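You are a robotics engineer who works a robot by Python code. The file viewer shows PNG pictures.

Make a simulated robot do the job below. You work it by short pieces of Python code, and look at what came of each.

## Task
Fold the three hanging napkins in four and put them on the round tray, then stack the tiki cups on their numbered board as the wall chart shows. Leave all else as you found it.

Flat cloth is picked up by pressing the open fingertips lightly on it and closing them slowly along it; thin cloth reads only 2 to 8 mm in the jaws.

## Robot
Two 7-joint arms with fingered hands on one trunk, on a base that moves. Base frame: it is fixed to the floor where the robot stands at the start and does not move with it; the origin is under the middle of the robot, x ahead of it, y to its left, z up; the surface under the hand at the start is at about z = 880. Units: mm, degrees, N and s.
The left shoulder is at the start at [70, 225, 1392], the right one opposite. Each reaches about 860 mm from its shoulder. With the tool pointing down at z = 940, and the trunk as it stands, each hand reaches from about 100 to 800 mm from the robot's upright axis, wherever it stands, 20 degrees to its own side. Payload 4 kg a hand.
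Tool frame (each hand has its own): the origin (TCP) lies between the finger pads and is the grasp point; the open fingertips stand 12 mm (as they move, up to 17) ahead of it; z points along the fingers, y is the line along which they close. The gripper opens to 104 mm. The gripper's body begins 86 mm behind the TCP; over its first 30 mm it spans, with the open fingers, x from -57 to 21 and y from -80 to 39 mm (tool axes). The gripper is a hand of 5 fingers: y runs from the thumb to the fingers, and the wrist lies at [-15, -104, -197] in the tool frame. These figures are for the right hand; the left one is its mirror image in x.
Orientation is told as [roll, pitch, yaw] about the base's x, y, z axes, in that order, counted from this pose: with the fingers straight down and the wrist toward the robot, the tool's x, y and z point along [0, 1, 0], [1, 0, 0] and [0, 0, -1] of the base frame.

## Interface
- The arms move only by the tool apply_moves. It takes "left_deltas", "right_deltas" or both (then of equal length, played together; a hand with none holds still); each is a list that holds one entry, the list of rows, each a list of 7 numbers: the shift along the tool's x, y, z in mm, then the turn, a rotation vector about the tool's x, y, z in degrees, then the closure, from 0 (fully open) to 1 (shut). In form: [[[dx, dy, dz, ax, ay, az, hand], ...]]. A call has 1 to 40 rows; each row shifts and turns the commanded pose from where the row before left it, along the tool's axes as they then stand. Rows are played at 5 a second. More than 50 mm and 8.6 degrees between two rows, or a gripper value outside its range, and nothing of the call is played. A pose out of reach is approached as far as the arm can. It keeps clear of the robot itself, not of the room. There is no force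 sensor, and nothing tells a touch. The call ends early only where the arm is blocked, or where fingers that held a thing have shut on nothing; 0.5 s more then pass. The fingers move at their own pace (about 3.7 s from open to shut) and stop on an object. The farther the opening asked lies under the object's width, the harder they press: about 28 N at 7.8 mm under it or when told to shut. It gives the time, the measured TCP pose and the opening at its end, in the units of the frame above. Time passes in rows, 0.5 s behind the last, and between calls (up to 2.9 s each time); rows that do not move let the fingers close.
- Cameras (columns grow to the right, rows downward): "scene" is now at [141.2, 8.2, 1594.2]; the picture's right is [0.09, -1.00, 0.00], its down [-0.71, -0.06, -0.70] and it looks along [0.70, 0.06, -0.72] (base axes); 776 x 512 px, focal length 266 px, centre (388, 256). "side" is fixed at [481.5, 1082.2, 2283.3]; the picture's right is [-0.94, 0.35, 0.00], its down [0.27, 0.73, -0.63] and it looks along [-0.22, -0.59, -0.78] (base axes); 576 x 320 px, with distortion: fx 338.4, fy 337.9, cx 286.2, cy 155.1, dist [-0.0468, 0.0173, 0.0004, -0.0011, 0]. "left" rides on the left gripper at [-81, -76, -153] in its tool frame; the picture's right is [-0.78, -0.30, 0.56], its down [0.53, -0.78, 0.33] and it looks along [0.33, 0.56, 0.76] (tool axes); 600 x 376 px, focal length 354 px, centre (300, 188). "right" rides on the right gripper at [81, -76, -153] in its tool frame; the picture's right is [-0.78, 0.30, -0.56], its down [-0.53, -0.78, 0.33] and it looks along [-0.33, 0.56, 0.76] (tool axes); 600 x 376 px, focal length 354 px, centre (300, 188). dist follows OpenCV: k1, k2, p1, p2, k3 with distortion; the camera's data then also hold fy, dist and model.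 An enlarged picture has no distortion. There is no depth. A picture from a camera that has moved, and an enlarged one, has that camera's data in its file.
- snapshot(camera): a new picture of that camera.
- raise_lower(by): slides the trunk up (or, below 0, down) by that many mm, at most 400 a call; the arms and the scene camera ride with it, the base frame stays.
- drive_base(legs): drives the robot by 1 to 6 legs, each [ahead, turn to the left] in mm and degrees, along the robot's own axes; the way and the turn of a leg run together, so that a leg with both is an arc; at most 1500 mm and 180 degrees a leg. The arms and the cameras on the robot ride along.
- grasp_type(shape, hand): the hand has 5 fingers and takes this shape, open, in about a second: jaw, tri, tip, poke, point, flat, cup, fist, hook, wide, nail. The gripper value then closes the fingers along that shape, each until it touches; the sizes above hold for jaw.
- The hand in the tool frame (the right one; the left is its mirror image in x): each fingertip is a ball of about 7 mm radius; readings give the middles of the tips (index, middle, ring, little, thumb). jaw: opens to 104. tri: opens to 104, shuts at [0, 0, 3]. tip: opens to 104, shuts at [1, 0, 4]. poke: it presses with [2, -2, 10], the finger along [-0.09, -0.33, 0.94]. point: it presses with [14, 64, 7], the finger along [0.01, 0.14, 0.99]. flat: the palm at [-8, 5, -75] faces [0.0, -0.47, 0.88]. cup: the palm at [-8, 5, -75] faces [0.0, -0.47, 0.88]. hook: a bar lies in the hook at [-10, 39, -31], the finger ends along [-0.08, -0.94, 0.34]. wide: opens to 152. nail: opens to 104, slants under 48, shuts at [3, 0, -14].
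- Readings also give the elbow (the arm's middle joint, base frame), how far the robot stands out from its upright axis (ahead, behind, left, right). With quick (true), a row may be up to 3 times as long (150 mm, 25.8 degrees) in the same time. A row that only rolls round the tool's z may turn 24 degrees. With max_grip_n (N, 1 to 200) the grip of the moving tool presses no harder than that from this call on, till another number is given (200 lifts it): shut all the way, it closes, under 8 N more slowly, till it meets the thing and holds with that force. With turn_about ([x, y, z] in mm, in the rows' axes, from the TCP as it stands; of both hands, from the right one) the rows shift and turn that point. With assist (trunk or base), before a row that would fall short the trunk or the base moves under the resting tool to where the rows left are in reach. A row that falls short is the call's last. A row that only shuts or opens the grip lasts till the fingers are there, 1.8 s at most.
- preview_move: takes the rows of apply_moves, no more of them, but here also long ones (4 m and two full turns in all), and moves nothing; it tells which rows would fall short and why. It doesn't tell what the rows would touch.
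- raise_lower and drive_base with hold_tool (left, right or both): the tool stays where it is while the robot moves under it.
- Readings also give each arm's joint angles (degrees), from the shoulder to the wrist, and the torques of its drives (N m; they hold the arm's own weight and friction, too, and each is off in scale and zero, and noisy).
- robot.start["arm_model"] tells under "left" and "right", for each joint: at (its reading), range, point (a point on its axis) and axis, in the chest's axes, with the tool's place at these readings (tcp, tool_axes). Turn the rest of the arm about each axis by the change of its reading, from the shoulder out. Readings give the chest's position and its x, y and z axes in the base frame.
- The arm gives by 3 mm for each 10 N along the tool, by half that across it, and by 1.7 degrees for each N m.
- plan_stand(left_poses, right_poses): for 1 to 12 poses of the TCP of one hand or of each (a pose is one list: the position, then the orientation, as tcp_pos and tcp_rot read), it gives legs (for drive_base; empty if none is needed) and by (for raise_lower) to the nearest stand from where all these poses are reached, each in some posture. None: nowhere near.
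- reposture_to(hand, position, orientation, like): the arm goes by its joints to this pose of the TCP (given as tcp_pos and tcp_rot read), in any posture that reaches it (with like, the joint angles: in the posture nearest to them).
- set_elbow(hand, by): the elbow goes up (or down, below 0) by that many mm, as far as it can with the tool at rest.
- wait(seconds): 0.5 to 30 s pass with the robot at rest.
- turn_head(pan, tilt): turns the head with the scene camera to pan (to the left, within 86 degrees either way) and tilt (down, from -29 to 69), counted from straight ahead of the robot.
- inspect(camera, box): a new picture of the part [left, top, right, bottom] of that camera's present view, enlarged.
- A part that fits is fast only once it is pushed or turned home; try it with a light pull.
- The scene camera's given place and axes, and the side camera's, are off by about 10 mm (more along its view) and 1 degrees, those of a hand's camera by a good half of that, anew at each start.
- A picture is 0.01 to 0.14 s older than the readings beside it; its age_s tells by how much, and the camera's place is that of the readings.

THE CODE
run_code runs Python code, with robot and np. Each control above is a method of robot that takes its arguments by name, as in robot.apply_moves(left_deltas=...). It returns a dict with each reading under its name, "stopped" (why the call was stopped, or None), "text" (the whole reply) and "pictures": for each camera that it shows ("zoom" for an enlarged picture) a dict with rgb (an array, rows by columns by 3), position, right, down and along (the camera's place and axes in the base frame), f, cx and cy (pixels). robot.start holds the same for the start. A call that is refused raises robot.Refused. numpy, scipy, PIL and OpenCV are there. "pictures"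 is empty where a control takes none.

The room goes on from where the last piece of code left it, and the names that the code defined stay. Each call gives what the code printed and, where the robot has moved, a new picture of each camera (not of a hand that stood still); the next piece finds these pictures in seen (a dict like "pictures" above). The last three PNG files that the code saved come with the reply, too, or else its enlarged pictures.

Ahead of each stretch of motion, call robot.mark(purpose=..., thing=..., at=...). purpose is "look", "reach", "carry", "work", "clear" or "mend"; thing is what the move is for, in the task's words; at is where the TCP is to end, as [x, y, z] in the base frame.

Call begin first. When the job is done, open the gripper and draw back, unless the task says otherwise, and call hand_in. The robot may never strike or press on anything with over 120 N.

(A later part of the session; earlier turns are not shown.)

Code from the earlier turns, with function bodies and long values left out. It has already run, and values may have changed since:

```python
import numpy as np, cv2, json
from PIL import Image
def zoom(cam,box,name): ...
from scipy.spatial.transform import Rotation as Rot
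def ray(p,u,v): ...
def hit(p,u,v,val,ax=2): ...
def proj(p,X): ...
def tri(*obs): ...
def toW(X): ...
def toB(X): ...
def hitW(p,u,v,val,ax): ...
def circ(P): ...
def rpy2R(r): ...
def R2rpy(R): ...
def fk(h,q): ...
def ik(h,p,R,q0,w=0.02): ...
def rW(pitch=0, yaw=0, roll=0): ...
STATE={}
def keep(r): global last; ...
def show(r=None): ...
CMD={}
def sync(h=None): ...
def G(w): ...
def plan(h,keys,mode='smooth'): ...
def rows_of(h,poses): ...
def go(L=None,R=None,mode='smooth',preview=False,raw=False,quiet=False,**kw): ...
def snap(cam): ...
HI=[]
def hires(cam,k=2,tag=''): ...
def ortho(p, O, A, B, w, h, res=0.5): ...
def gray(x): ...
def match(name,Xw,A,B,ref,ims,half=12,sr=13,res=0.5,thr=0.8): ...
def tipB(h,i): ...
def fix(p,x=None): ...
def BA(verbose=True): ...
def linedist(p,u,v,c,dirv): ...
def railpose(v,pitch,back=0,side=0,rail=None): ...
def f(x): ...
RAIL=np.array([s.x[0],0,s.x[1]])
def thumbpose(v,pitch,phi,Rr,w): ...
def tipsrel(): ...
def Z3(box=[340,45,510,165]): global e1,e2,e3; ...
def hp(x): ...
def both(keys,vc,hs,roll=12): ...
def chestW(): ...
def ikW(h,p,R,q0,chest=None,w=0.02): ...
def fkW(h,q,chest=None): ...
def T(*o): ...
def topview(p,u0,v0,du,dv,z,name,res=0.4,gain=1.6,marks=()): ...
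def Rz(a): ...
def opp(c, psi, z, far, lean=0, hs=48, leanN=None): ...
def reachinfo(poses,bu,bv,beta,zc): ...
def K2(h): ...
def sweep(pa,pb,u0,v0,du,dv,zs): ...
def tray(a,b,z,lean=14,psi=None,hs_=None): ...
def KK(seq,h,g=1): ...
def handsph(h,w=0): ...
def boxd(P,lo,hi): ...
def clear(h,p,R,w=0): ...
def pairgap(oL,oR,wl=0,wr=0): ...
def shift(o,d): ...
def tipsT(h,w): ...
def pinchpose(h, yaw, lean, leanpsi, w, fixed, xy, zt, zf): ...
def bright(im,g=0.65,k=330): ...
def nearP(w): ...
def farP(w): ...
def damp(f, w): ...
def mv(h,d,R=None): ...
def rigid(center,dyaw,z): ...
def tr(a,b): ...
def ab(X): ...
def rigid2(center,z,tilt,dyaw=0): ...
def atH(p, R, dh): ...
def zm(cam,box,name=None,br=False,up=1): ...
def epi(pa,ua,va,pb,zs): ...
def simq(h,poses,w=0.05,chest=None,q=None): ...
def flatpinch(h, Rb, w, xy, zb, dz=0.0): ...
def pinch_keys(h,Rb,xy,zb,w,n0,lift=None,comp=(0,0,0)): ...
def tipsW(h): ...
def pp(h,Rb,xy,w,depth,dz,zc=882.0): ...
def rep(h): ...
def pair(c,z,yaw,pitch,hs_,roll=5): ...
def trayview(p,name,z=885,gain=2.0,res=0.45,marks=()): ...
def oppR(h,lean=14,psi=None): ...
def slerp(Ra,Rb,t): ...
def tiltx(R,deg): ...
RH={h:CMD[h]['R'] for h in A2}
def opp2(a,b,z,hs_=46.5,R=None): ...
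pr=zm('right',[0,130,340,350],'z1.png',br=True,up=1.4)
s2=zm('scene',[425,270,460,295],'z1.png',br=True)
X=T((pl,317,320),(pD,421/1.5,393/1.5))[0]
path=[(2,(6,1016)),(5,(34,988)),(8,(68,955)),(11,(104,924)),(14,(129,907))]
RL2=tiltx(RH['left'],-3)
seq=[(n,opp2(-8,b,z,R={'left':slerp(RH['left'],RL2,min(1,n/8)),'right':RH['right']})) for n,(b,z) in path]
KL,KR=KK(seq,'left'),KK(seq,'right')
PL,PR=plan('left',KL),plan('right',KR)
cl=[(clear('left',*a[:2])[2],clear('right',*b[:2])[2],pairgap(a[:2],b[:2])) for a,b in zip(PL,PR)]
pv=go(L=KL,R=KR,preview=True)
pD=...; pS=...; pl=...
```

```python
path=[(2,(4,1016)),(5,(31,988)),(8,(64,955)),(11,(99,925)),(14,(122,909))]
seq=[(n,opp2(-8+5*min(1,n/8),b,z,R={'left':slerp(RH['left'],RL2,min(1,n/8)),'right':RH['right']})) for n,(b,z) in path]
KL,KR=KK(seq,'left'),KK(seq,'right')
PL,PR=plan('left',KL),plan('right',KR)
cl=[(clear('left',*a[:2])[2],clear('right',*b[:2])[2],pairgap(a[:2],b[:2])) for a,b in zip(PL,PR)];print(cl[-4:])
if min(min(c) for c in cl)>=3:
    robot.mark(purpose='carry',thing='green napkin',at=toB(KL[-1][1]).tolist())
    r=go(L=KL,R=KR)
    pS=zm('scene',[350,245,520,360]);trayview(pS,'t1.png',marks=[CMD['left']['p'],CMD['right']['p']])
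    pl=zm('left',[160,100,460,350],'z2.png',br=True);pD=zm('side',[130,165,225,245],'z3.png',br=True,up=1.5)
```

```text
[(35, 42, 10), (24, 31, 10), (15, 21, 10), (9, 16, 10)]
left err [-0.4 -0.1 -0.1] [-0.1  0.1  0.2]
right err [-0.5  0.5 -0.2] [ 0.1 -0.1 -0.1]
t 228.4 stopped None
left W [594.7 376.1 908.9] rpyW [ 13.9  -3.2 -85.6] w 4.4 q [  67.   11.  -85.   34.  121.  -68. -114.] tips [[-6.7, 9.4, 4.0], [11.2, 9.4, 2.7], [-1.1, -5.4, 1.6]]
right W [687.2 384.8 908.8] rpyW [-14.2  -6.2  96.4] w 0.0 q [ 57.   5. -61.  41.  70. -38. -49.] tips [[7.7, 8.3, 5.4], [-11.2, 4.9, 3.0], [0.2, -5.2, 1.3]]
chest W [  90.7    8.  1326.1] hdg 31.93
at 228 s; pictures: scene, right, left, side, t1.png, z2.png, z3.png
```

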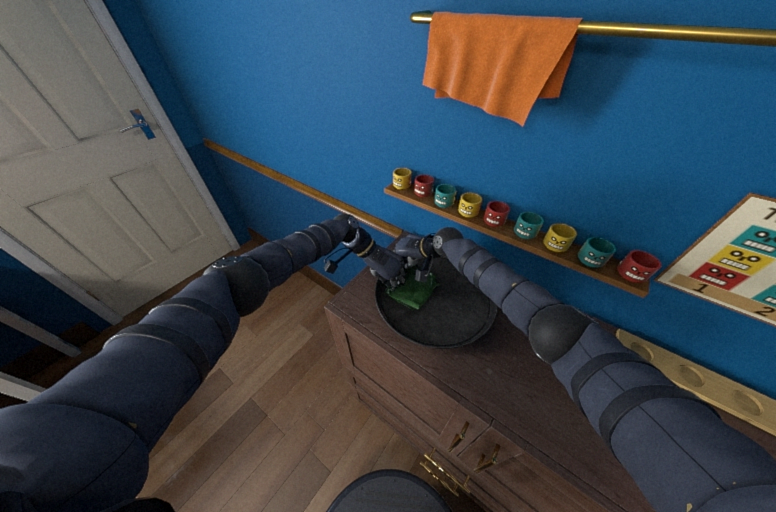

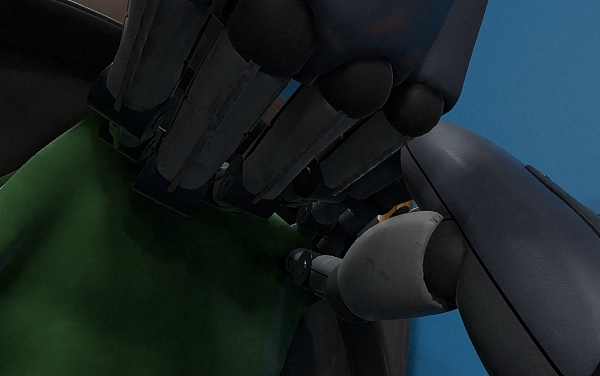

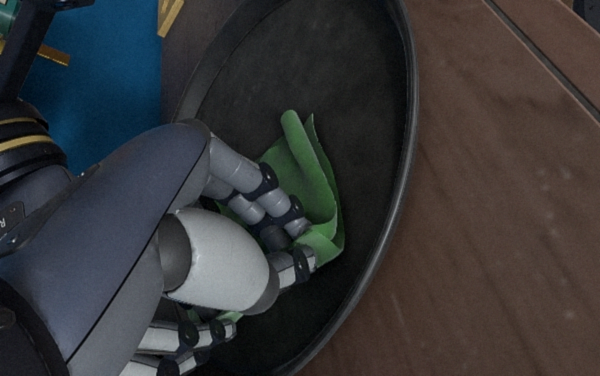

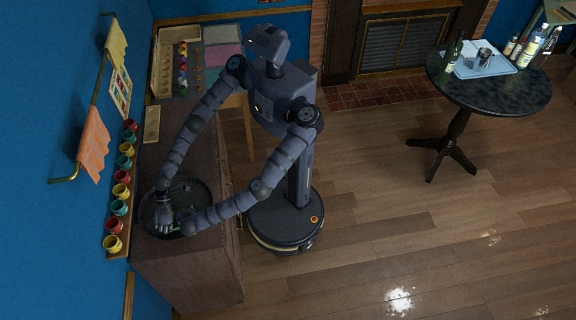

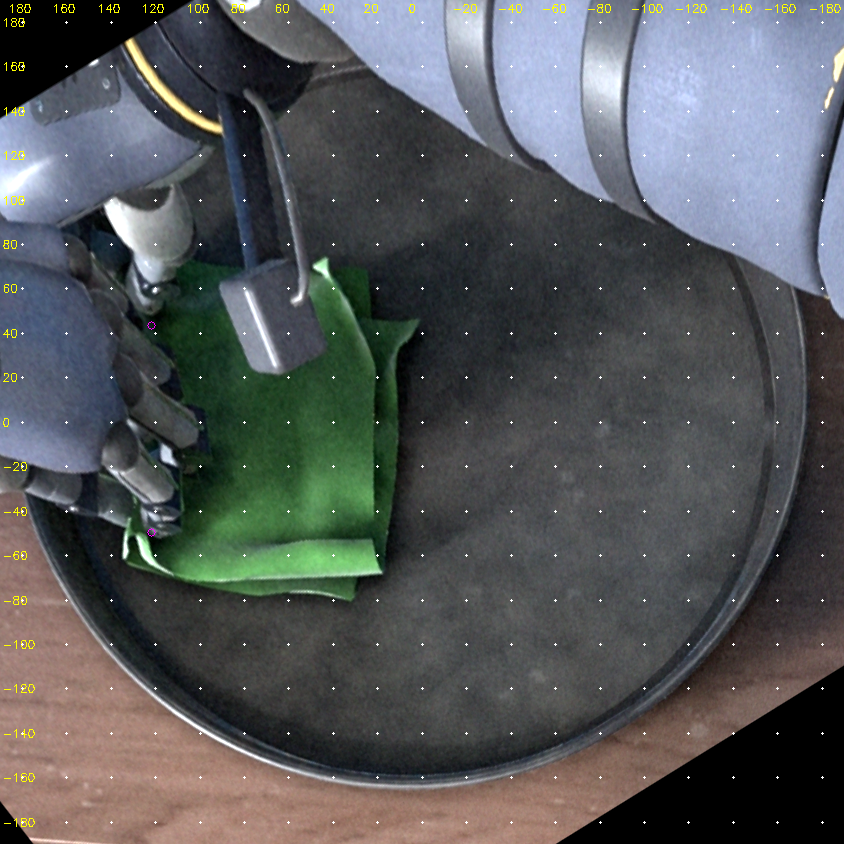

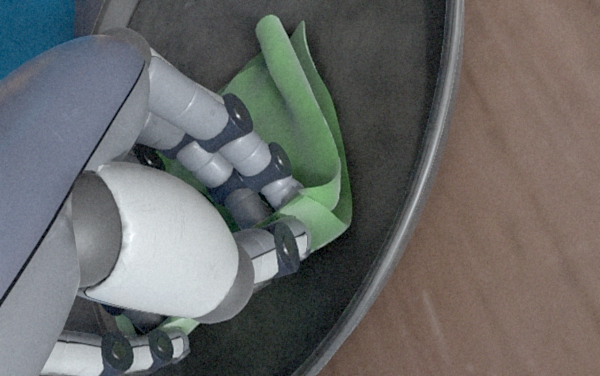

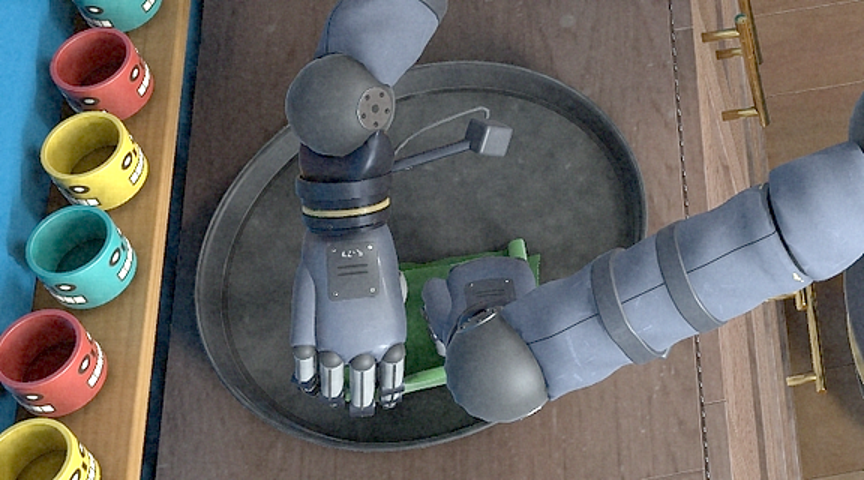

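```python
RRn={'left':RL2,'right':RH['right']}
RRu={'left':tiltx(RL2,-8),'right':RH['right']}
path=[(3,(126,910,13)),(5,(132,915,18)),(7,(139,926,20)),(11,(128,985,24))]
KL=[];KR=[]
for n,(b,z,w_) in path:
    o=opp2(-3,b,z,R={'left':slerp(RL2,RRu['left'],min(1,n/5)),'right':RH['right']},hs_=46.5+(2 if n>7 else 0));KL.append((n,*o['left'],G(w_)));KR.append((n,*o['right'],G(w_)))
PL,PR=plan('left',KL),plan('right',KR)
cl=[(clear('left',*a[:2],104*(1-a[2]))[2],clear('right',*b[:2],104*(1-b[2]))[2],pairgap(a[:2],b[:2],20,20)) for a,b in zip(PL,PR)];print(cl)
pv=go(L=KL,R=KR,preview=True)
if 'every row' in pv['text'] and min(min(c) for c in cl)>=3:
    robot.mark(purpose='clear',thing='green napkin',at=toB(KL[-1][1]).tolist())
    r=go(L=KL,R=KR)
    pS=zm('scene',[350,245,520,360]);trayview(pS,'t1.png',marks=[CMD['left']['p'],CMD['right']['p']])
    pl=zm('left',[160,100,460,350],'z2.png',br=True);pD=zm('side',[130,165,225,245],'z3.png',br=True,up=1.5)
```

```text
[(8, 14, 10), (7, 12, 9), (7, 10, 9), (9, 8, 9), (7, 7, 9), (7, 7, 9), (12, 11, 9), (25, 23, 9), (43, 42, 11), (61, 60, 12), (71, 70, 12)]
rows 11 {'left': (np.float64(18.8), np.float64(2.0)), 'right': (np.float64(18.8), np.float64(0.0))}
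every row is in reach
left fingertips at the last pose, as now bent (base frame): [[642.0, 270.0, 979.0], [658.0, 268.0, 984.0], [674.0, 271.0, 992.0], [685.0, 268.0, 1007.0], [647.0, 284.0, 983.0]]
right fingertips at the last pose, as now bent (base frame): [[739.0, 280.0, 979.0], [756.0, 275.0, 985.0], [771.0, 268.0, 992.0], [783.0, 269.0, 1007.0], [744.0, 266.0, 983.0]]
left err [-0.3 -0.3 -0.4] [-0.1 -0.2  0. ]
right err [-0.   0.6 -0. ] [ 0.1 -0.1 -0.2]
t 231.2 stopped None
left W [592.2 381.7 984.6] rpyW [ 14.2   4.5 -83.8] w 24.7 q [ 77.  19. -93.  56. 117. -62. -95.] tips [[-5.4, 18.9, 4.6], [11.0, 19.1, 4.7], [0.2, -20.3, 2.9]]
right W [689.1 391.1 985. ] rpyW [-14.2  -6.2  96.3] w 23.1 q [ 63.   9. -63.  52.  68. -45. -37.] tips [[5.3, 18.9, 3.7], [-11.1, 18.8, 4.5], [0.2, -20.2, 3.1]]
chest W [  90.8    8.2 1326.4] hdg 31.93
at 231 s; pictures: scene, right, left, side, t1.png, z2.png, z3.png
```

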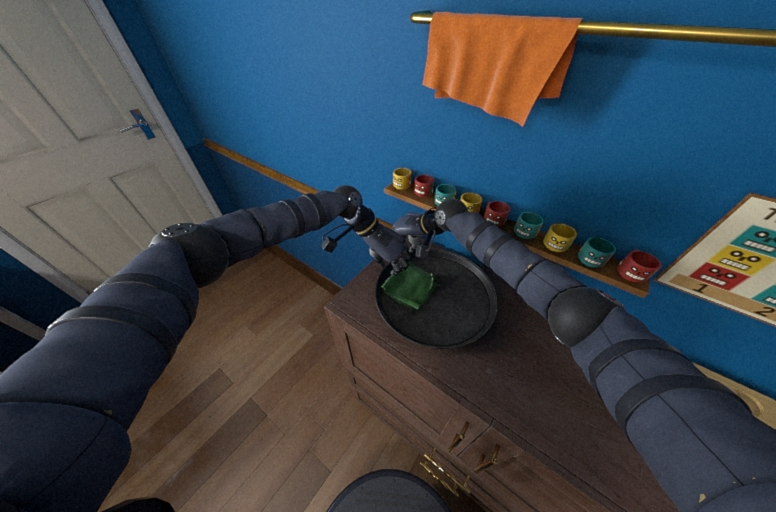

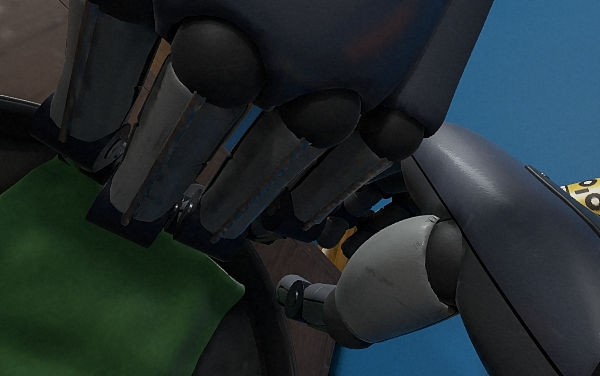

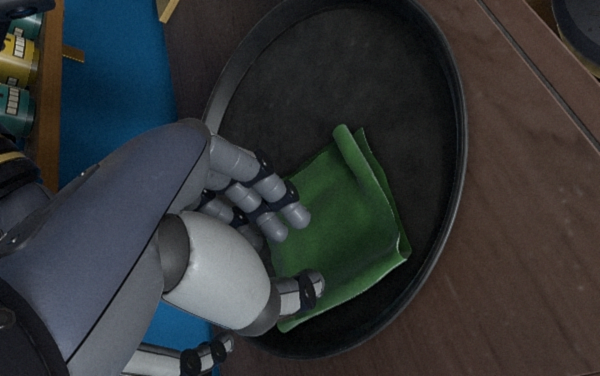

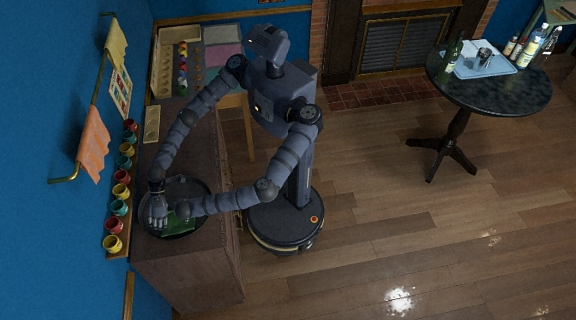

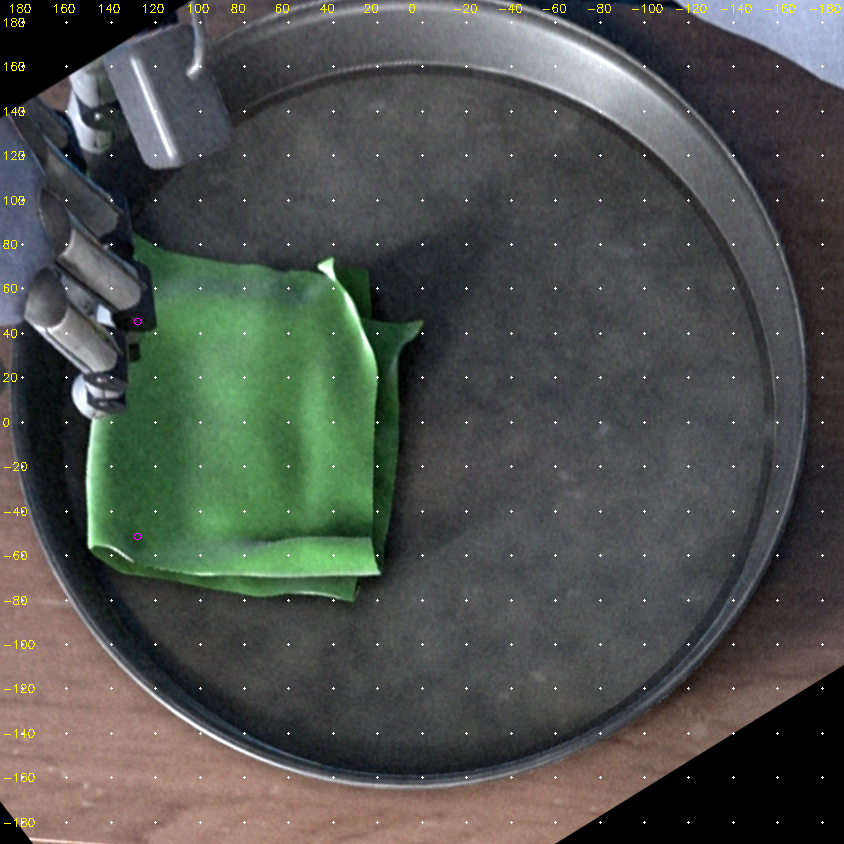

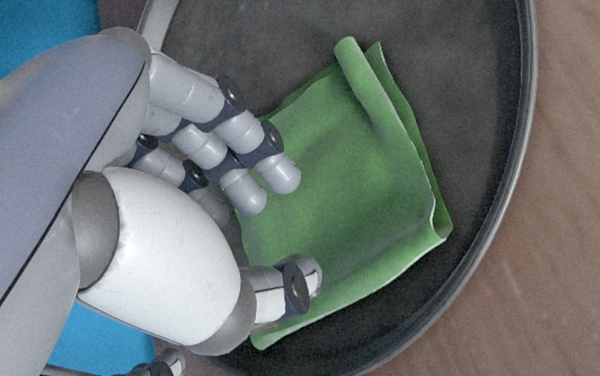

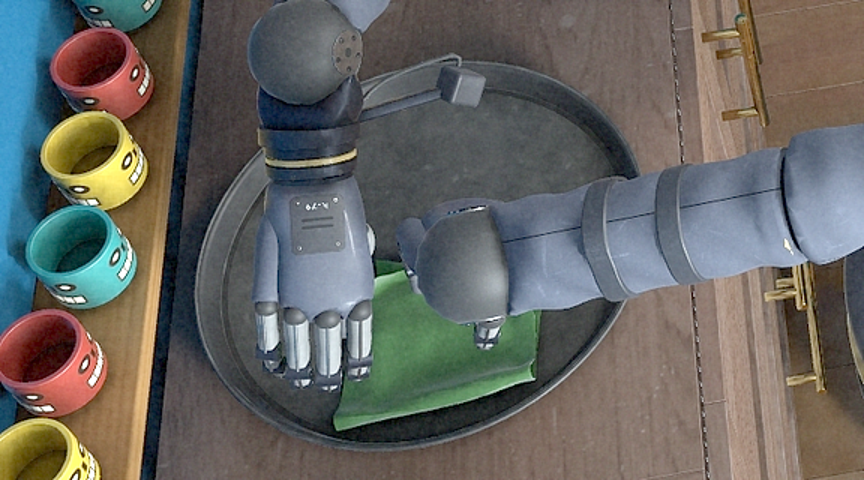

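```python
s1=zm('scene',[405,0,595,135],'z1.png',br=False)
d1=zm('side',[60,95,130,195],'z2.png',br=False,up=1.8)
print(d1['rgb'].shape)
print([ (p.get('tag'),p['cam']) for p in HI])
```

```text
(320, 576, 3)
[('s1', 'scene'), ('s1', 'left'), ('s1', 'right'), ('s2', 'scene'), ('s2', 'left'), ('s2', 'right'), ('s2', 'side'), ('s3', 'scene'), ('s3', 'left'), ('s3', 'right'), ('s4', 'scene'), ('s4', 'left'), ('s4', 'right'), ('s5', 'left'), ('s5', 'right'), ('s6', 'left'), ('s6', 'scene'), ('s7', 'left'), ('s7', 'right'), ('s8', 'right'), ('s8', 'left'), ('s8', 'right'), ('s8', 'right'), ('s8', 'right'), ('s8', 'right'), ('s9', 'left'), ('s9', 'right'), ('', 'right'), ('', 'left'), ('', 'left'), ('', 'right'), ('', 'left')]
at 231 s; pictures: z1.png, z2.png
```

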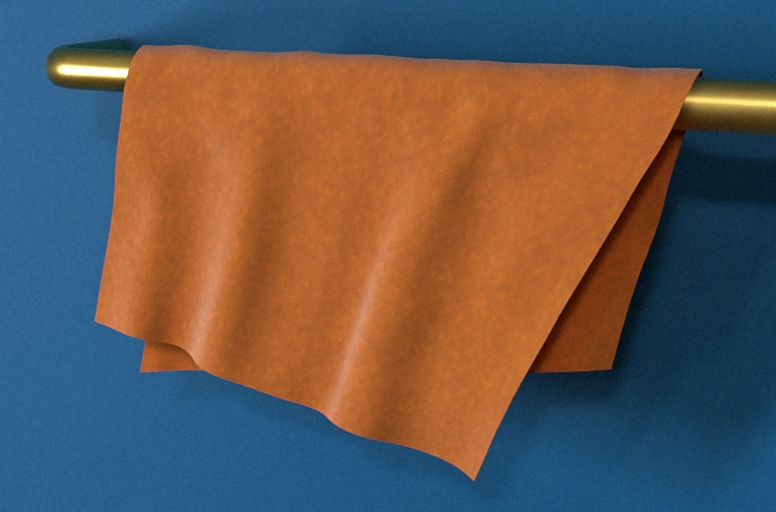

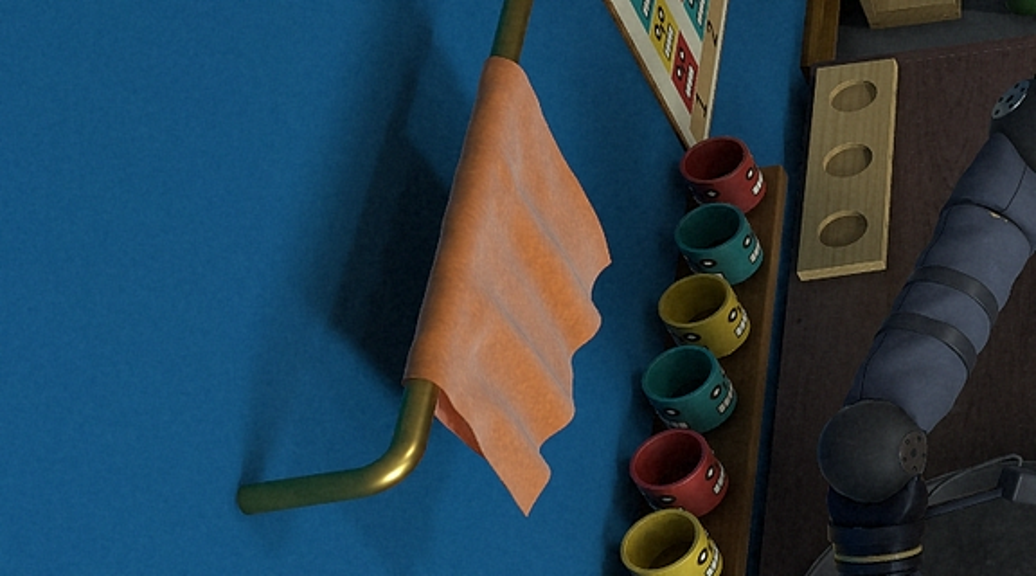

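```python
f=fix(s1)
for nm,(x,y,u_) in dict(FL=(96,321,790),FR=(474,480,790),BL=(141,373,812),BR=(612,369,812),topL=(137,47,797),topR=(701,70,801),railL=(126,80,793.5),railR=(683,110,793.5)).items():
    print(nm,hitW(f,x,y,u_,0).round(1))
print(T((s1,96,321),(d1,528/1.8,517/1.8)),T((s1,474,480),(d1,610/1.8,262/1.8)))
print(RAIL)
def railpair(vL,vR,pt,back=0,side=0,roll=10):
    return {'left':(railpose(vL,pt,back,side),rW(pt,0,0)@Rot.from_euler('y',0,degrees=True).as_matrix()),'right':(railpose(vR,pt,back,side),rW(pt,0,0))}
QO={h:STATE[h]['q'] for h in ('left','right')}
for zc in (1326,1392,1440):
  for beta in (32,20):
    for pt in (-40,-50,-60):
        o={'left':(railpose(402,pt),rW(pt,0,-8)),'right':(railpose(202,pt),rW(pt,0,8))}
        ch=(np.array([90.7,7.8,zc]),Rz(beta))
        print(zc,beta,pt,[ (lambda q,e:(q.round(0).astype(int).tolist(),round(e)))(*ikW(h,*o[h],QO[h],ch,w=0.005)) for h in o])
print([j['range'] for j in robot.start['arm_model']['left']['joints']] if 'joints' in robot.start['arm_model']['left'] else robot.start['arm_model']['left'])
```

```text
FL [ 790.   432.9 1372.8]
FR [ 790.   203.3 1333.6]
BL [ 812.   411.8 1344.5]
BR [ 812.   164.4 1385.2]
topL [ 797.   425.5 1489.8]
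topR [ 801.   174.  1490.5]
railL [ 793.5  428.2 1477.6]
railR [ 793.5  173.8 1479.1]
(array([ 789.1,  433. , 1372.5]), [0.7, 0.7]) (array([ 791. ,  203. , 1333.9]), [0.8, 0.8])
[ 800.9    0.  1480.8]
1326 32 -40 [([111, -8, -81, 7, 122, -40, -27], 5), ([89, 18, -41, 83, 2, -97, 49], 0)]
1326 32 -50 [([110, 5, -94, 33, 131, -21, -22], 0), ([81, 16, -37, 89, -11, -91, 46], 0)]
1326 32 -60 [([107, 10, -94, 43, 151, -6, -44], 0), ([73, 15, -33, 94, -23, -82, 43], 0)]
1326 20 -40 [([117, 24, -99, 47, 112, -30, 1], 0), ([94, 4, -48, 69, 6, -87, 54], 0)]
1326 20 -50 [([100, 28, -69, 58, 77, -30, 12], 0), ([87, 3, -45, 76, -8, -83, 52], 0)]
1326 20 -60 [([83, 22, -38, 64, 56, -31, 4], 0), ([80, 3, -42, 81, -21, -76, 51], 0)]
1392 32 -40 [([107, 4, -95, 32, 124, -27, -16], 0), ([77, 18, -37, 91, -5, -96, 49], 0)]
1392 32 -50 [([109, 9, -107, 44, 150, -9, -32], 0), ([70, 16, -34, 96, -18, -88, 46], 0)]
1392 32 -60 [([99, 13, -89, 50, 154, -1, -55], 0), ([62, 13, -31, 99, -29, -78, 44], 0)]
1392 20 -40 [([104, 29, -83, 57, 87, -31, 12], 0), ([83, 4, -45, 77, -2, -88, 54], 0)]
1392 20 -50 [([83, 26, -48, 65, 60, -34, 10], 0), ([76, 3, -43, 83, -15, -82, 53], 0)]
1392 20 -60 [([70, 19, -27, 69, 51, -32, -3], 0), ([69, 3, -42, 86, -28, -74, 53], 0)]
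1440 32 -40 [([106, 7, -105, 40, 132, -19, -16], 0), ([69, 17, -35, 94, -10, -94, 49], 0)]
1440 32 -50 [([105, 12, -106, 49, 157, -4, -43], 0), ([62, 15, -32, 99, -23, -85, 47], 0)]
1440 32 -60 [([79, 9, -51, 53, 76, -14, -13], 0), ([55, 13, -30, 101, -34, -75, 46], 0)]
1440 20 -40 [([91, 29, -67, 62, 71, -34, 14], 0), ([75, 4, -44, 81, -7, -86, 54], 0)]
1440 20 -50 [([74, 24, -39, 69, 54, -35, 6], 0), ([69, 3, -42, 86, -20, -80, 53], 0)]
1440 20 -60 [([63, 16, -22, 71, 51, -31, -9], 0), ([63, 3, -42, 88, -32, -72, 55], 0)]
{'at': [87.3, 69.88, -60.67, 139.63, 75.3, -94.15, 65.84], 'range': [[-66.0, 170.0], [-23.0, 147.0], [-147.0, 147.0], [2.0, 144.0], [-164.0, 164.0], [-115.0, 115.0], [-172.0, 172.0]], 'point': [[69.8, 155.0, 0.1], [69.8, 225.0, 0.1], [103.8, 317.9, -1.5], [200.0, 528.8, 3.8], [245.3, 446.2, 40.6], [304.9, 254.4, 104.8], [338.0, 254.4, 60.8]], 'axis': [[0.0, -1.0, 0.0], [0.047, 0.0, 0.9989], [-0.3436, -0.939, 0.0161], [0.4185, -0.1685, -0.8924], [-0.2827, 0.9097, -0.3043], [-0.7287, -0.41, -0.5486], [-0.6017, 0.0008, 0.7987]], 'slides': [False, False, False, False, False, False, False], 'tcp': [409.3, 239.2, -92.5], 'tool_axes': [[-0.0001, 1.0, -0.001], [1.0, 0.0001, -0.0001], [-0.0001, -0.001, -1.0]]}
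at 231 s; pictures: none, as the robot has not moved
```

```python
robot.mark(purpose='reach',thing='orange napkin',at=toB(railpose(403,-50,20)).tolist())
r=keep(robot.drive_base(legs=[[0,-7.5]]));sync();show()
def sweep(h,v,pt,phi,Rr,w,tip,roll=6):
    a=np.radians(phi)
    if tip=='thumb': p=railpose(v,pt,back=Rr*np.sin(a)+3,side=-Rr*np.cos(a)+(w/2+8.2))
    else: p=railpose(v,pt,back=Rr*np.sin(a)+4.7,side=Rr*np.cos(a)-(w/2+7.3))
    return p,rW(pt,0,-roll if h=='left' else roll)
vL,vR,PT,w=403,199,-50,36
KL=[(8,[600,378,1060],rW(-10,-48,0),G(30)),(15,[620,403,1215],rW(-28,-8,-6),G(w)),(22,[690,403,1445],rW(-45,0,-6),G(w)),(27,*sweep('left',vL,PT,80,45,w,'thumb'),G(w)),(30,*sweep('left',vL,PT,80,23,w,'thumb'),G(w))]
KR=[(8,[668,212,1070],rW(-10,45,0),G(30)),(15,[630,199,1215],rW(-28,5,6),G(w)),(22,[690,199,1445],rW(-45,0,6),G(w)),(27,*sweep('right',vR,PT,66,45,w,'fingers'),G(w)),(30,*sweep('right',vR,PT,52,23,w,'fingers'),G(w))]
PL,PR=plan('left',KL),plan('right',KR)
print([(pairgap(a[:2],b[:2],30,30),clear('right',*b[:2],30)[0]) for a,b in zip(PL,PR)])
print(simq('left',PL)[::3]);print(simq('right',PR)[::3])
go(L=KL,R=KR,preview=True);
```

```text
t 232.6 stopped None
left W [636.9 312.9 985. ] rpyW [ 14.1   4.6 -91.2] w 24.7 q [ 77.  19. -92.  56. 117. -62. -95.] tips [[-5.4, 18.9, 4.6], [11.0, 19.1, 4.7], [0.2, -20.3, 2.9]]
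right W [734.1 308.8 984.8] rpyW [-14.2  -6.2  88.9] w 23.1 q [ 63.   9. -63.  52.  68. -45. -37.] tips [[5.3, 18.9, 3.7], [-11.1, 18.8, 4.5], [0.2, -20.2, 3.1]]
chest W [  91.8    6.1 1326.4] hdg 24.52
[(12, 21), (10, 24), (20, 28), (23, 33), (45, 40), (73, 46), (94, 54), (105, 61), (115, 70), (119, 82), (99, 97), (79, 112), (59, 127), (41, 144), (29, 157), (21, 173), (13, 194), (6, 220), (0, 246), (-4, 268), (-7, 288), (-8, 303), (-8, 314), (-7, 324), (-6, 333), (-4, 338), (-3, 339), (-3, 333), (-1, 324), (0, 318)]
[[  77.   21.  -92.   58.  118.  -61.  -92.    0.]
 [  78.   29.  -91.   65.  121.  -57.  -78.    0.]
 [  80.   38.  -92.   73.  123.  -50.  -61.    0.]
 [  85.   46.  -94.   83.  119.  -37.  -40.    0.]
 [  98.   52. -105.   96.   99.  -21.   -1.    0.]
 [ 102.   53. -100.  101.   71.  -23.   34.    0.]
 [ 107.   50.  -94.   97.   66.  -28.   42.    0.]
 [ 112.   42.  -91.   86.   70.  -28.   39.    0.]
 [ 113.   31.  -88.   66.   82.  -26.   24.    0.]
 [ 111.   22.  -83.   51.   91.  -27.    9.    0.]]
[[  62.   12.  -63.   58.   63.  -46.  -29.    0.]
 [  57.   21.  -60.   79.   47.  -54.    3.    0.]
 [  53.   26.  -55.   97.   34.  -68.   30.    0.]
 [  51.   24.  -53.  109.   19.  -84.   51.    0.]
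 [  54.   16.  -55.  115.    1. -104.   65.    0.]
 [  52.    2.  -45.  115.  -20. -112.   51.    0.]
 [  63.   -4.  -39.  109.  -26. -112.   41.    0.]
 [  74.   -4.  -35.  100.  -24. -106.   38.    0.]
 [  80.   -2.  -32.   90.  -22.  -97.   37.    0.]
 [  81.   -1.  -31.   84.  -21.  -91.   38.    0.]]
rows 30 {'left': (np.float64(38.8), np.float64(7.3)), 'right': (np.float64(39.8), np.float64(7.4))}
every row is in reach
left fingertips at the last pose, as now bent (base frame): [[864.0, 259.0, 1527.0], [869.0, 275.0, 1526.0], [870.0, 292.0, 1528.0], [866.0, 309.0, 1536.0], [841.0, 269.0, 1498.0]]
right fingertips at the last pose, as now bent (base frame): [[814.0, 72.0, 1500.0], [812.0, 55.0, 1499.0], [808.0, 39.0, 1500.0], [798.0, 24.0, 1508.0], [788.0, 71.0, 1470.0]]
at 233 s; pictures: scene, right, left, side
```

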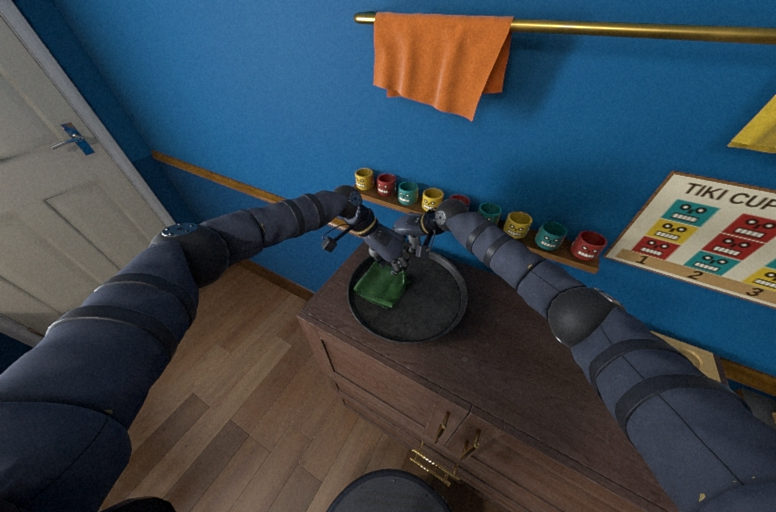

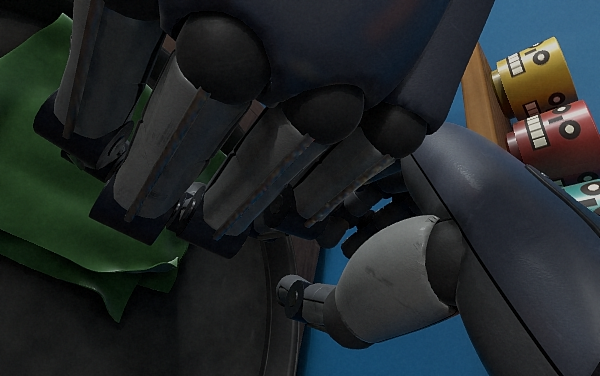

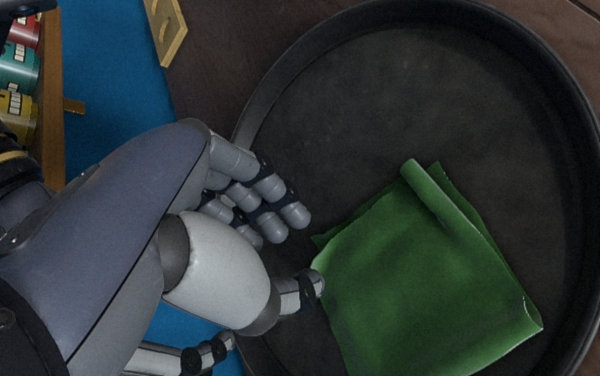

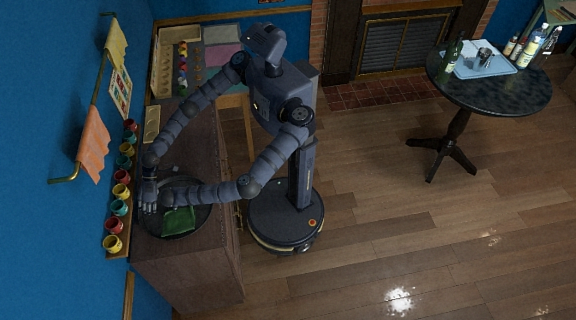

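```python
KR[1]=(15,[650,197,1215],rW(-35,5,6),G(w));KR[2]=(22,[700,199,1445],rW(-52,0,6),G(w))
KL[1]=(15,[635,403,1215],rW(-30,-8,-6),G(w));KL[2]=(22,[695,403,1445],rW(-47,0,-6),G(w))
PL,PR=plan('left',KL),plan('right',KR)
print(min(clear('right',*b[:2],30)[0] for b in PR),simq('right',PR)[:,5].min())
r=go(L=KL,R=KR,max_grip_n=10)
s2=zm('scene',[355,0,545,135],'z1.png')
l2=zm('left',[200,150,400,330],'z2.png');r2=zm('right',[200,150,400,330],'z3.png')
```

```text
21 -111.0
left err [-1.6  1.9  0. ] [-0.1  0.3 -0.3]
right err [-1.   2.1  0.6] [-0.1 -0.3 -0.2]
t 239.2 stopped None
left W [ 793.9  404.9 1514.3] rpyW [ -6.2 -49.7  -0.1] w 36.4 q [111.  20. -86.  48.  97. -25.   5.] tips [[-6.1, 24.6, 4.3], [11.2, 25.1, 4.1], [-0.1, -24.7, 3.4]]
right W [ 775.2  201.1 1487.5] rpyW [  5.9 -50.3  -0.1] w 35.1 q [ 88.  10. -48.  85.  -6. -93.  53.] tips [[6.3, 25.6, 4.8], [-11.6, 25.0, 4.7], [0.3, -26.1, 2.7]]
chest W [  90.5    8.  1326.9] hdg 24.509999999999998
at 239 s; pictures: scene, right, left, side, z1.png, z2.png, z3.png
```

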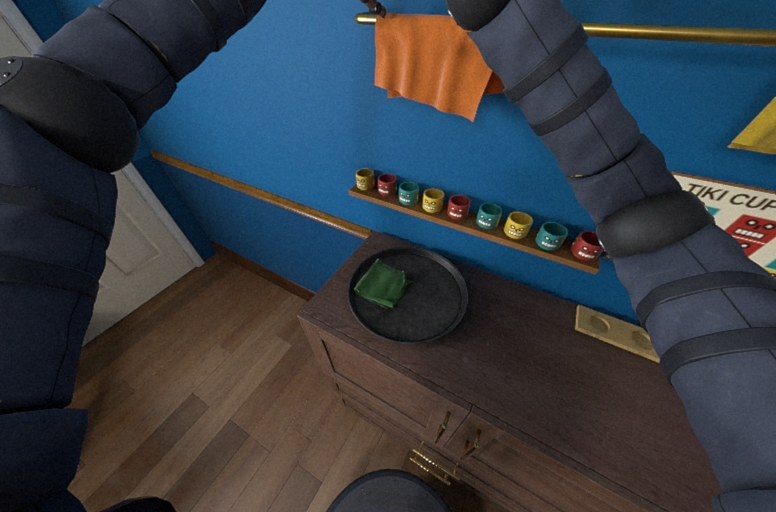

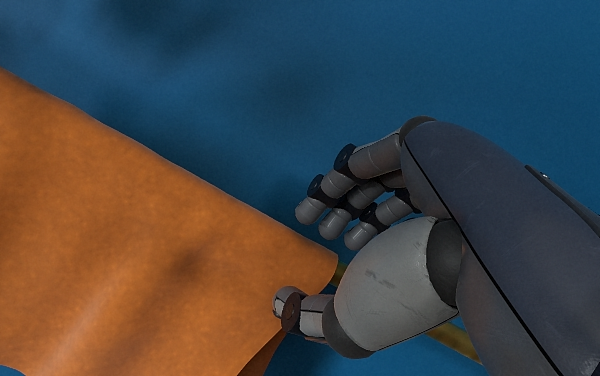

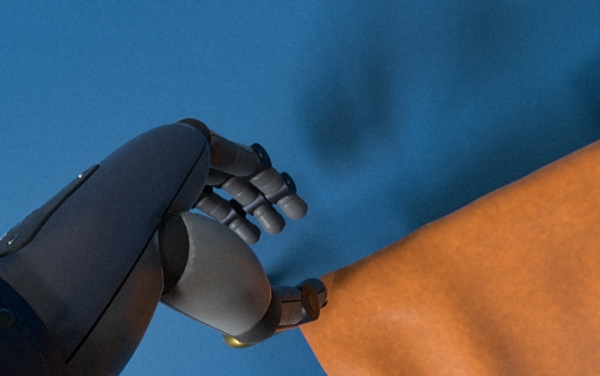

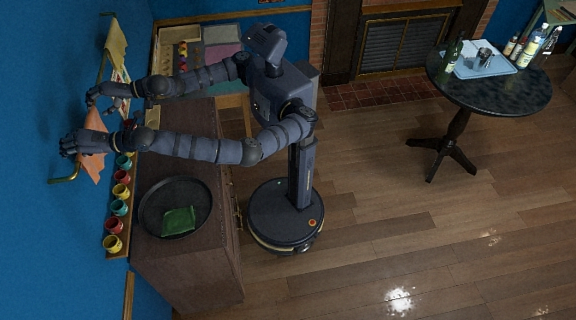

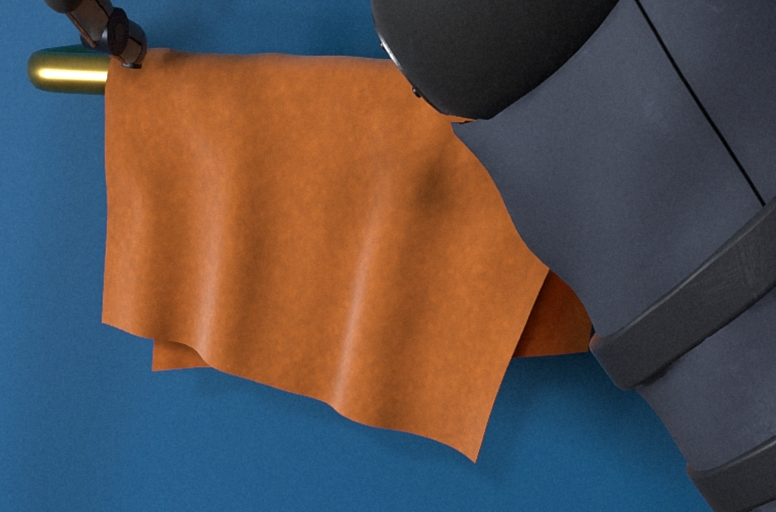

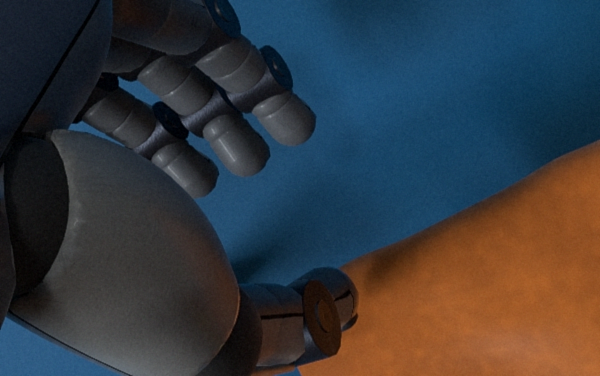

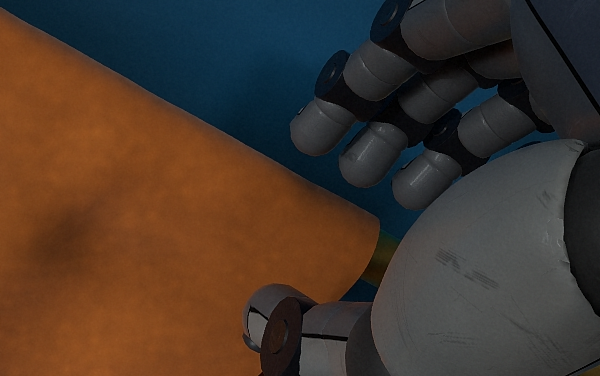

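```python
sync()
def railover(p,name,v0,v1,rr=(7.4,10.5)):
    f=fix(p);im=bright(p['rgb']).copy();c=toW(f['position'])
    d=(RAIL-c)[[0,2]];L=np.linalg.norm(d);th=np.arctan2(d[1],d[0])
    for r_,col in zip(rr,[(255,255,255),(0,255,0)]):
        for s in (1,-1):
            a=th+s*np.arcsin(r_/L);t=c[[0,2]]+np.sqrt(L*L-r_*r_)*np.array([np.cos(a),np.sin(a)])
            for v in np.arange(v0,v1,5):
                x,y=proj(f,toB(np.array([t[0],v,t[1]])))
                cv2.circle(im,(int(round(x-.5)),int(round(y-.5))),1,col,-1)
    Image.fromarray(im).save(name)
l2=zm('left',[200,180,460,376]);r2=zm('right',[200,180,500,376])
railover(l2,'z2.png',330,480);railover(r2,'z3.png',80,290)
def corners(p,pts):
    f=fix(p);return {k:hitW(f,x,y,790 if k[0]=='F' else 812,0).round(1) for k,(x,y) in pts.items()}
print(corners(s2,dict(FL=(103,322),FR=(476,462),BL=(152,371))))
```

```text
{'FL': array([ 790. ,  433. , 1372.8]), 'FR': array([ 790. ,  202.8, 1333.7]), 'BL': array([ 812. ,  412.9, 1344.8])}
at 239 s; pictures: z2.png, z3.png
```

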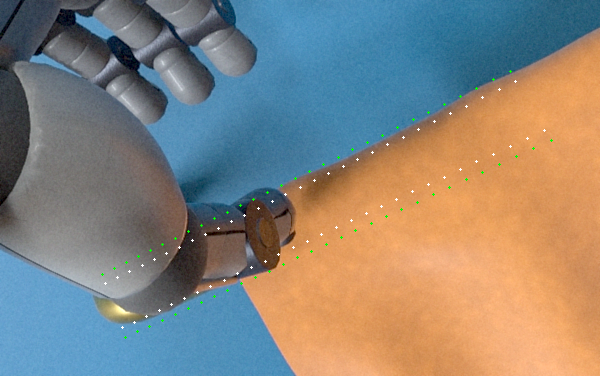

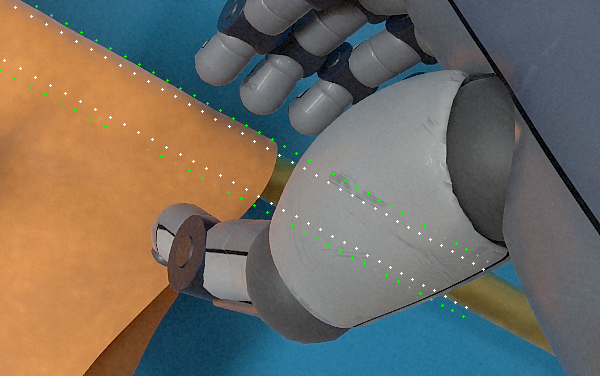

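```python
Rs=15.2
KL=[(2,*sweep('left',vL,PT,80,Rs,w,'thumb'),G(w))]+[(3+i,*sweep('left',vL,PT,ph,Rs,w,'thumb'),G(w)) for i,ph in enumerate([75,62.5,50,37.5,25])]
KR=[(2,*sweep('right',vR,PT,52,Rs+0.5,w,'fingers'),G(w))]+[(3+i,*sweep('right',vR,PT,ph,Rs+0.5,w,'fingers'),G(w)) for i,ph in enumerate([49,42,35,27,20])]
robot.mark(purpose='work',thing='orange napkin',at=toB(KL[-1][1]).tolist())
r=go(L=KL,R=KR,mode='lin');rep('left');rep('right')
def tipR(h):
    t=tipsW(h)[[0,1,2,4]];d=(t-RAIL)[:,[0,2]];return np.linalg.norm(d,axis=1).round(1),np.degrees(np.arctan2(d[:,1],-d[:,0])).round(0)
print(tipR('left'),tipR('right'))
s2=zm('scene',[355,0,545,135],'z1.png')
l2=zm('left',[200,150,400,330],'z2.png');r2=zm('right',[200,150,400,330],'z3.png')
```

```text
left err [-0.2  0.2 -0.3] [ 0.2 -0.1  0.2]
right err [-0.6 -0.2  0.1] [0.1 0.4 0.3]
t 241.4 stopped None
left W [ 801.5  403.2 1496.1] rpyW [ -5.7 -50.1  -0. ] w 37.2 q [110.  20. -88.  49.  94. -22.   8.] tips [[-6.1, 24.6, 4.3], [11.2, 25.1, 4.1], [-0.5, -27.0, 2.4]]
right W [ 785.8  198.8 1479.3] rpyW [  6.1 -49.6   0.2] w 35.4 q [ 88.  11. -49.  84.  -4. -91.  54.] tips [[6.3, 25.6, 4.8], [-11.6, 25.0, 4.7], [0.3, -26.1, 2.7]]
chest W [  90.3    8.1 1326.2] hdg 24.509999999999998
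left w 37.2 ez -0.3 erot(tool) [-0.1  0.3  0. ] tips [[-6.1, 24.6, 4.3], [11.2, 25.1, 4.1], [28.4, 26.1, 0.2], [-0.5, -27.0, 2.4]] zW [1505.6 1505.  1507.2 1466.9]
right w 35.4 ez 0.1 erot(tool) [ 0.4  0.2 -0.1] tips [[6.3, 25.6, 4.8], [-11.6, 25.0, 4.7], [-28.2, 25.6, 1.3], [0.3, -26.1, 2.7]] zW [1489.1 1487.5 1489.  1450.7]
(array([37.2, 37.5, 38.7, 16.4]), array([121., 124., 120., -25.])) (array([16. , 14.9, 16. , 37.9]), array([107., 113., 108., -38.]))
at 242 s; pictures: scene, right, left, side, z1.png, z2.png, z3.png
```

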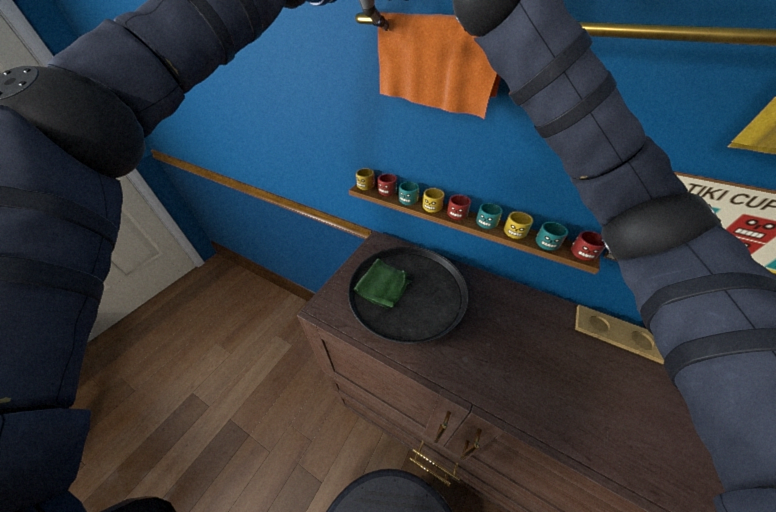

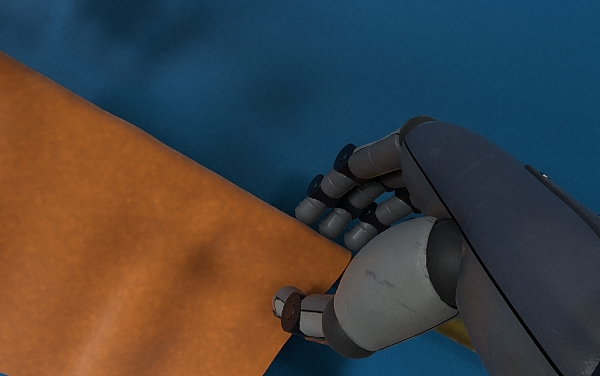

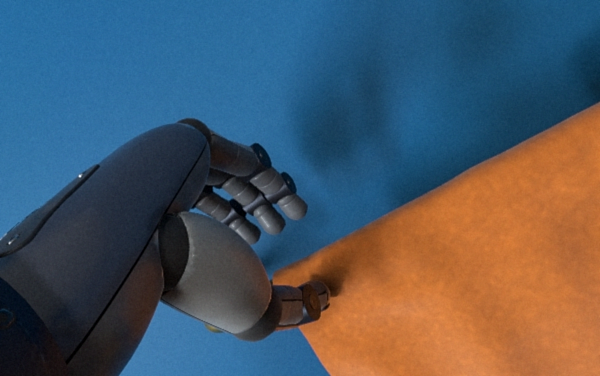

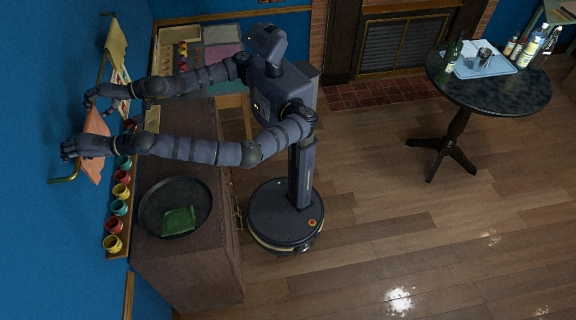

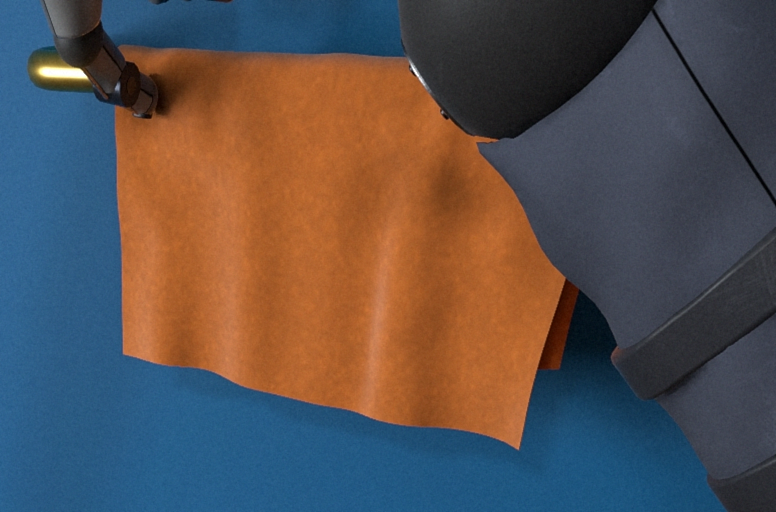

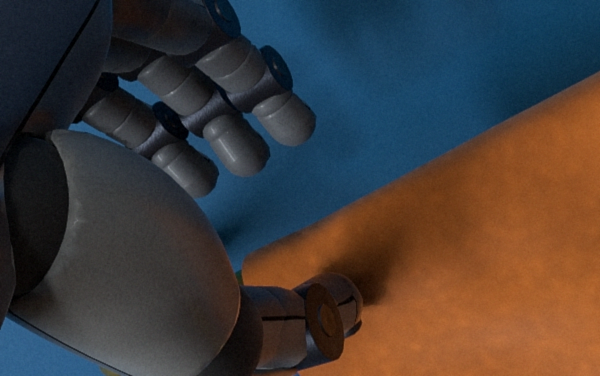

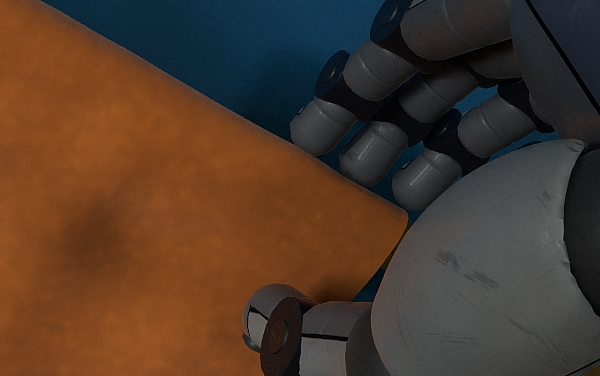

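```python
print(corners(s2,dict(FL=(123,353),FR=(519,449),BR=(559,369))))
d2=zm('side',[60,95,130,195],'z2.png',up=1.8)
```

```text
{'FL': array([ 790. ,  420. , 1357.9]), 'FR': array([ 790. ,  182.5, 1342.8]), 'BR': array([ 812. ,  176.4, 1375.2])}
at 245 s; pictures: z2.png
```

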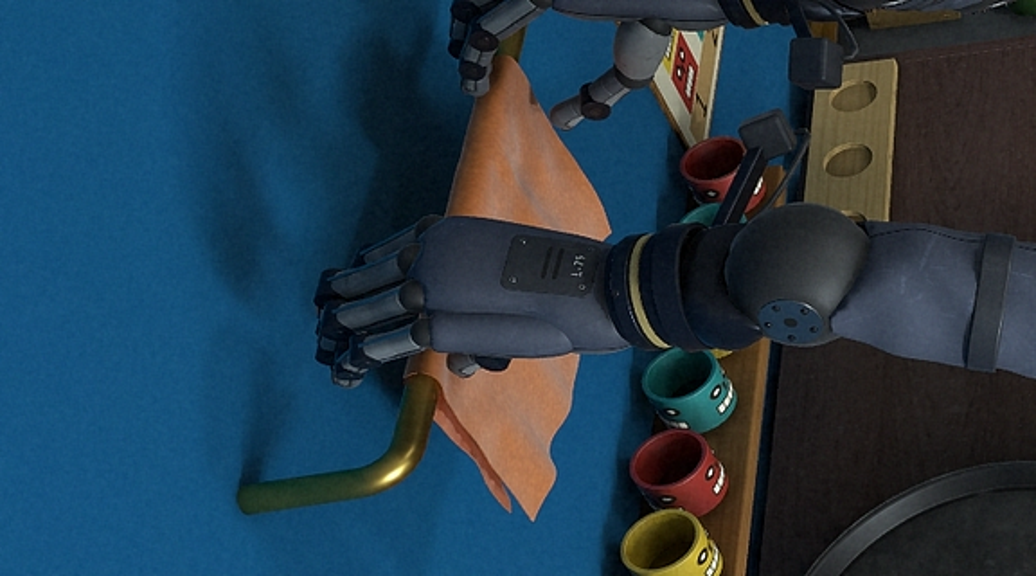

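```python
KL=[(1+i,*sweep('left',vL-0.5*i,PT,ph,Rs,w,'thumb'),G(w)) for i,ph in enumerate([17,7,-3])]
KR=[(1+i,*sweep('right',vR-0.5*i,PT,ph,Rs+0.5,w,'fingers'),G(w)) for i,ph in enumerate([13,4,-4])]
robot.mark(purpose='work',thing='orange napkin',at=toB(KL[-1][1]).tolist())
r=go(L=KL,R=KR,mode='lin',quiet=True);print(tipR('left'),tipR('right'))
s2=zm('scene',[355,0,545,135],'z1.png');d2=zm('side',[60,95,130,195],'z2.png',up=1.8)
```

```text
(array([35.2, 35.8, 36.6, 17.3]), array([135., 137., 134., -60.])) (array([15.9, 15.6, 16. , 35.9]), array([134., 141., 135., -49.]))
at 248 s; pictures: scene, right, left, side, z1.png, z2.png
```

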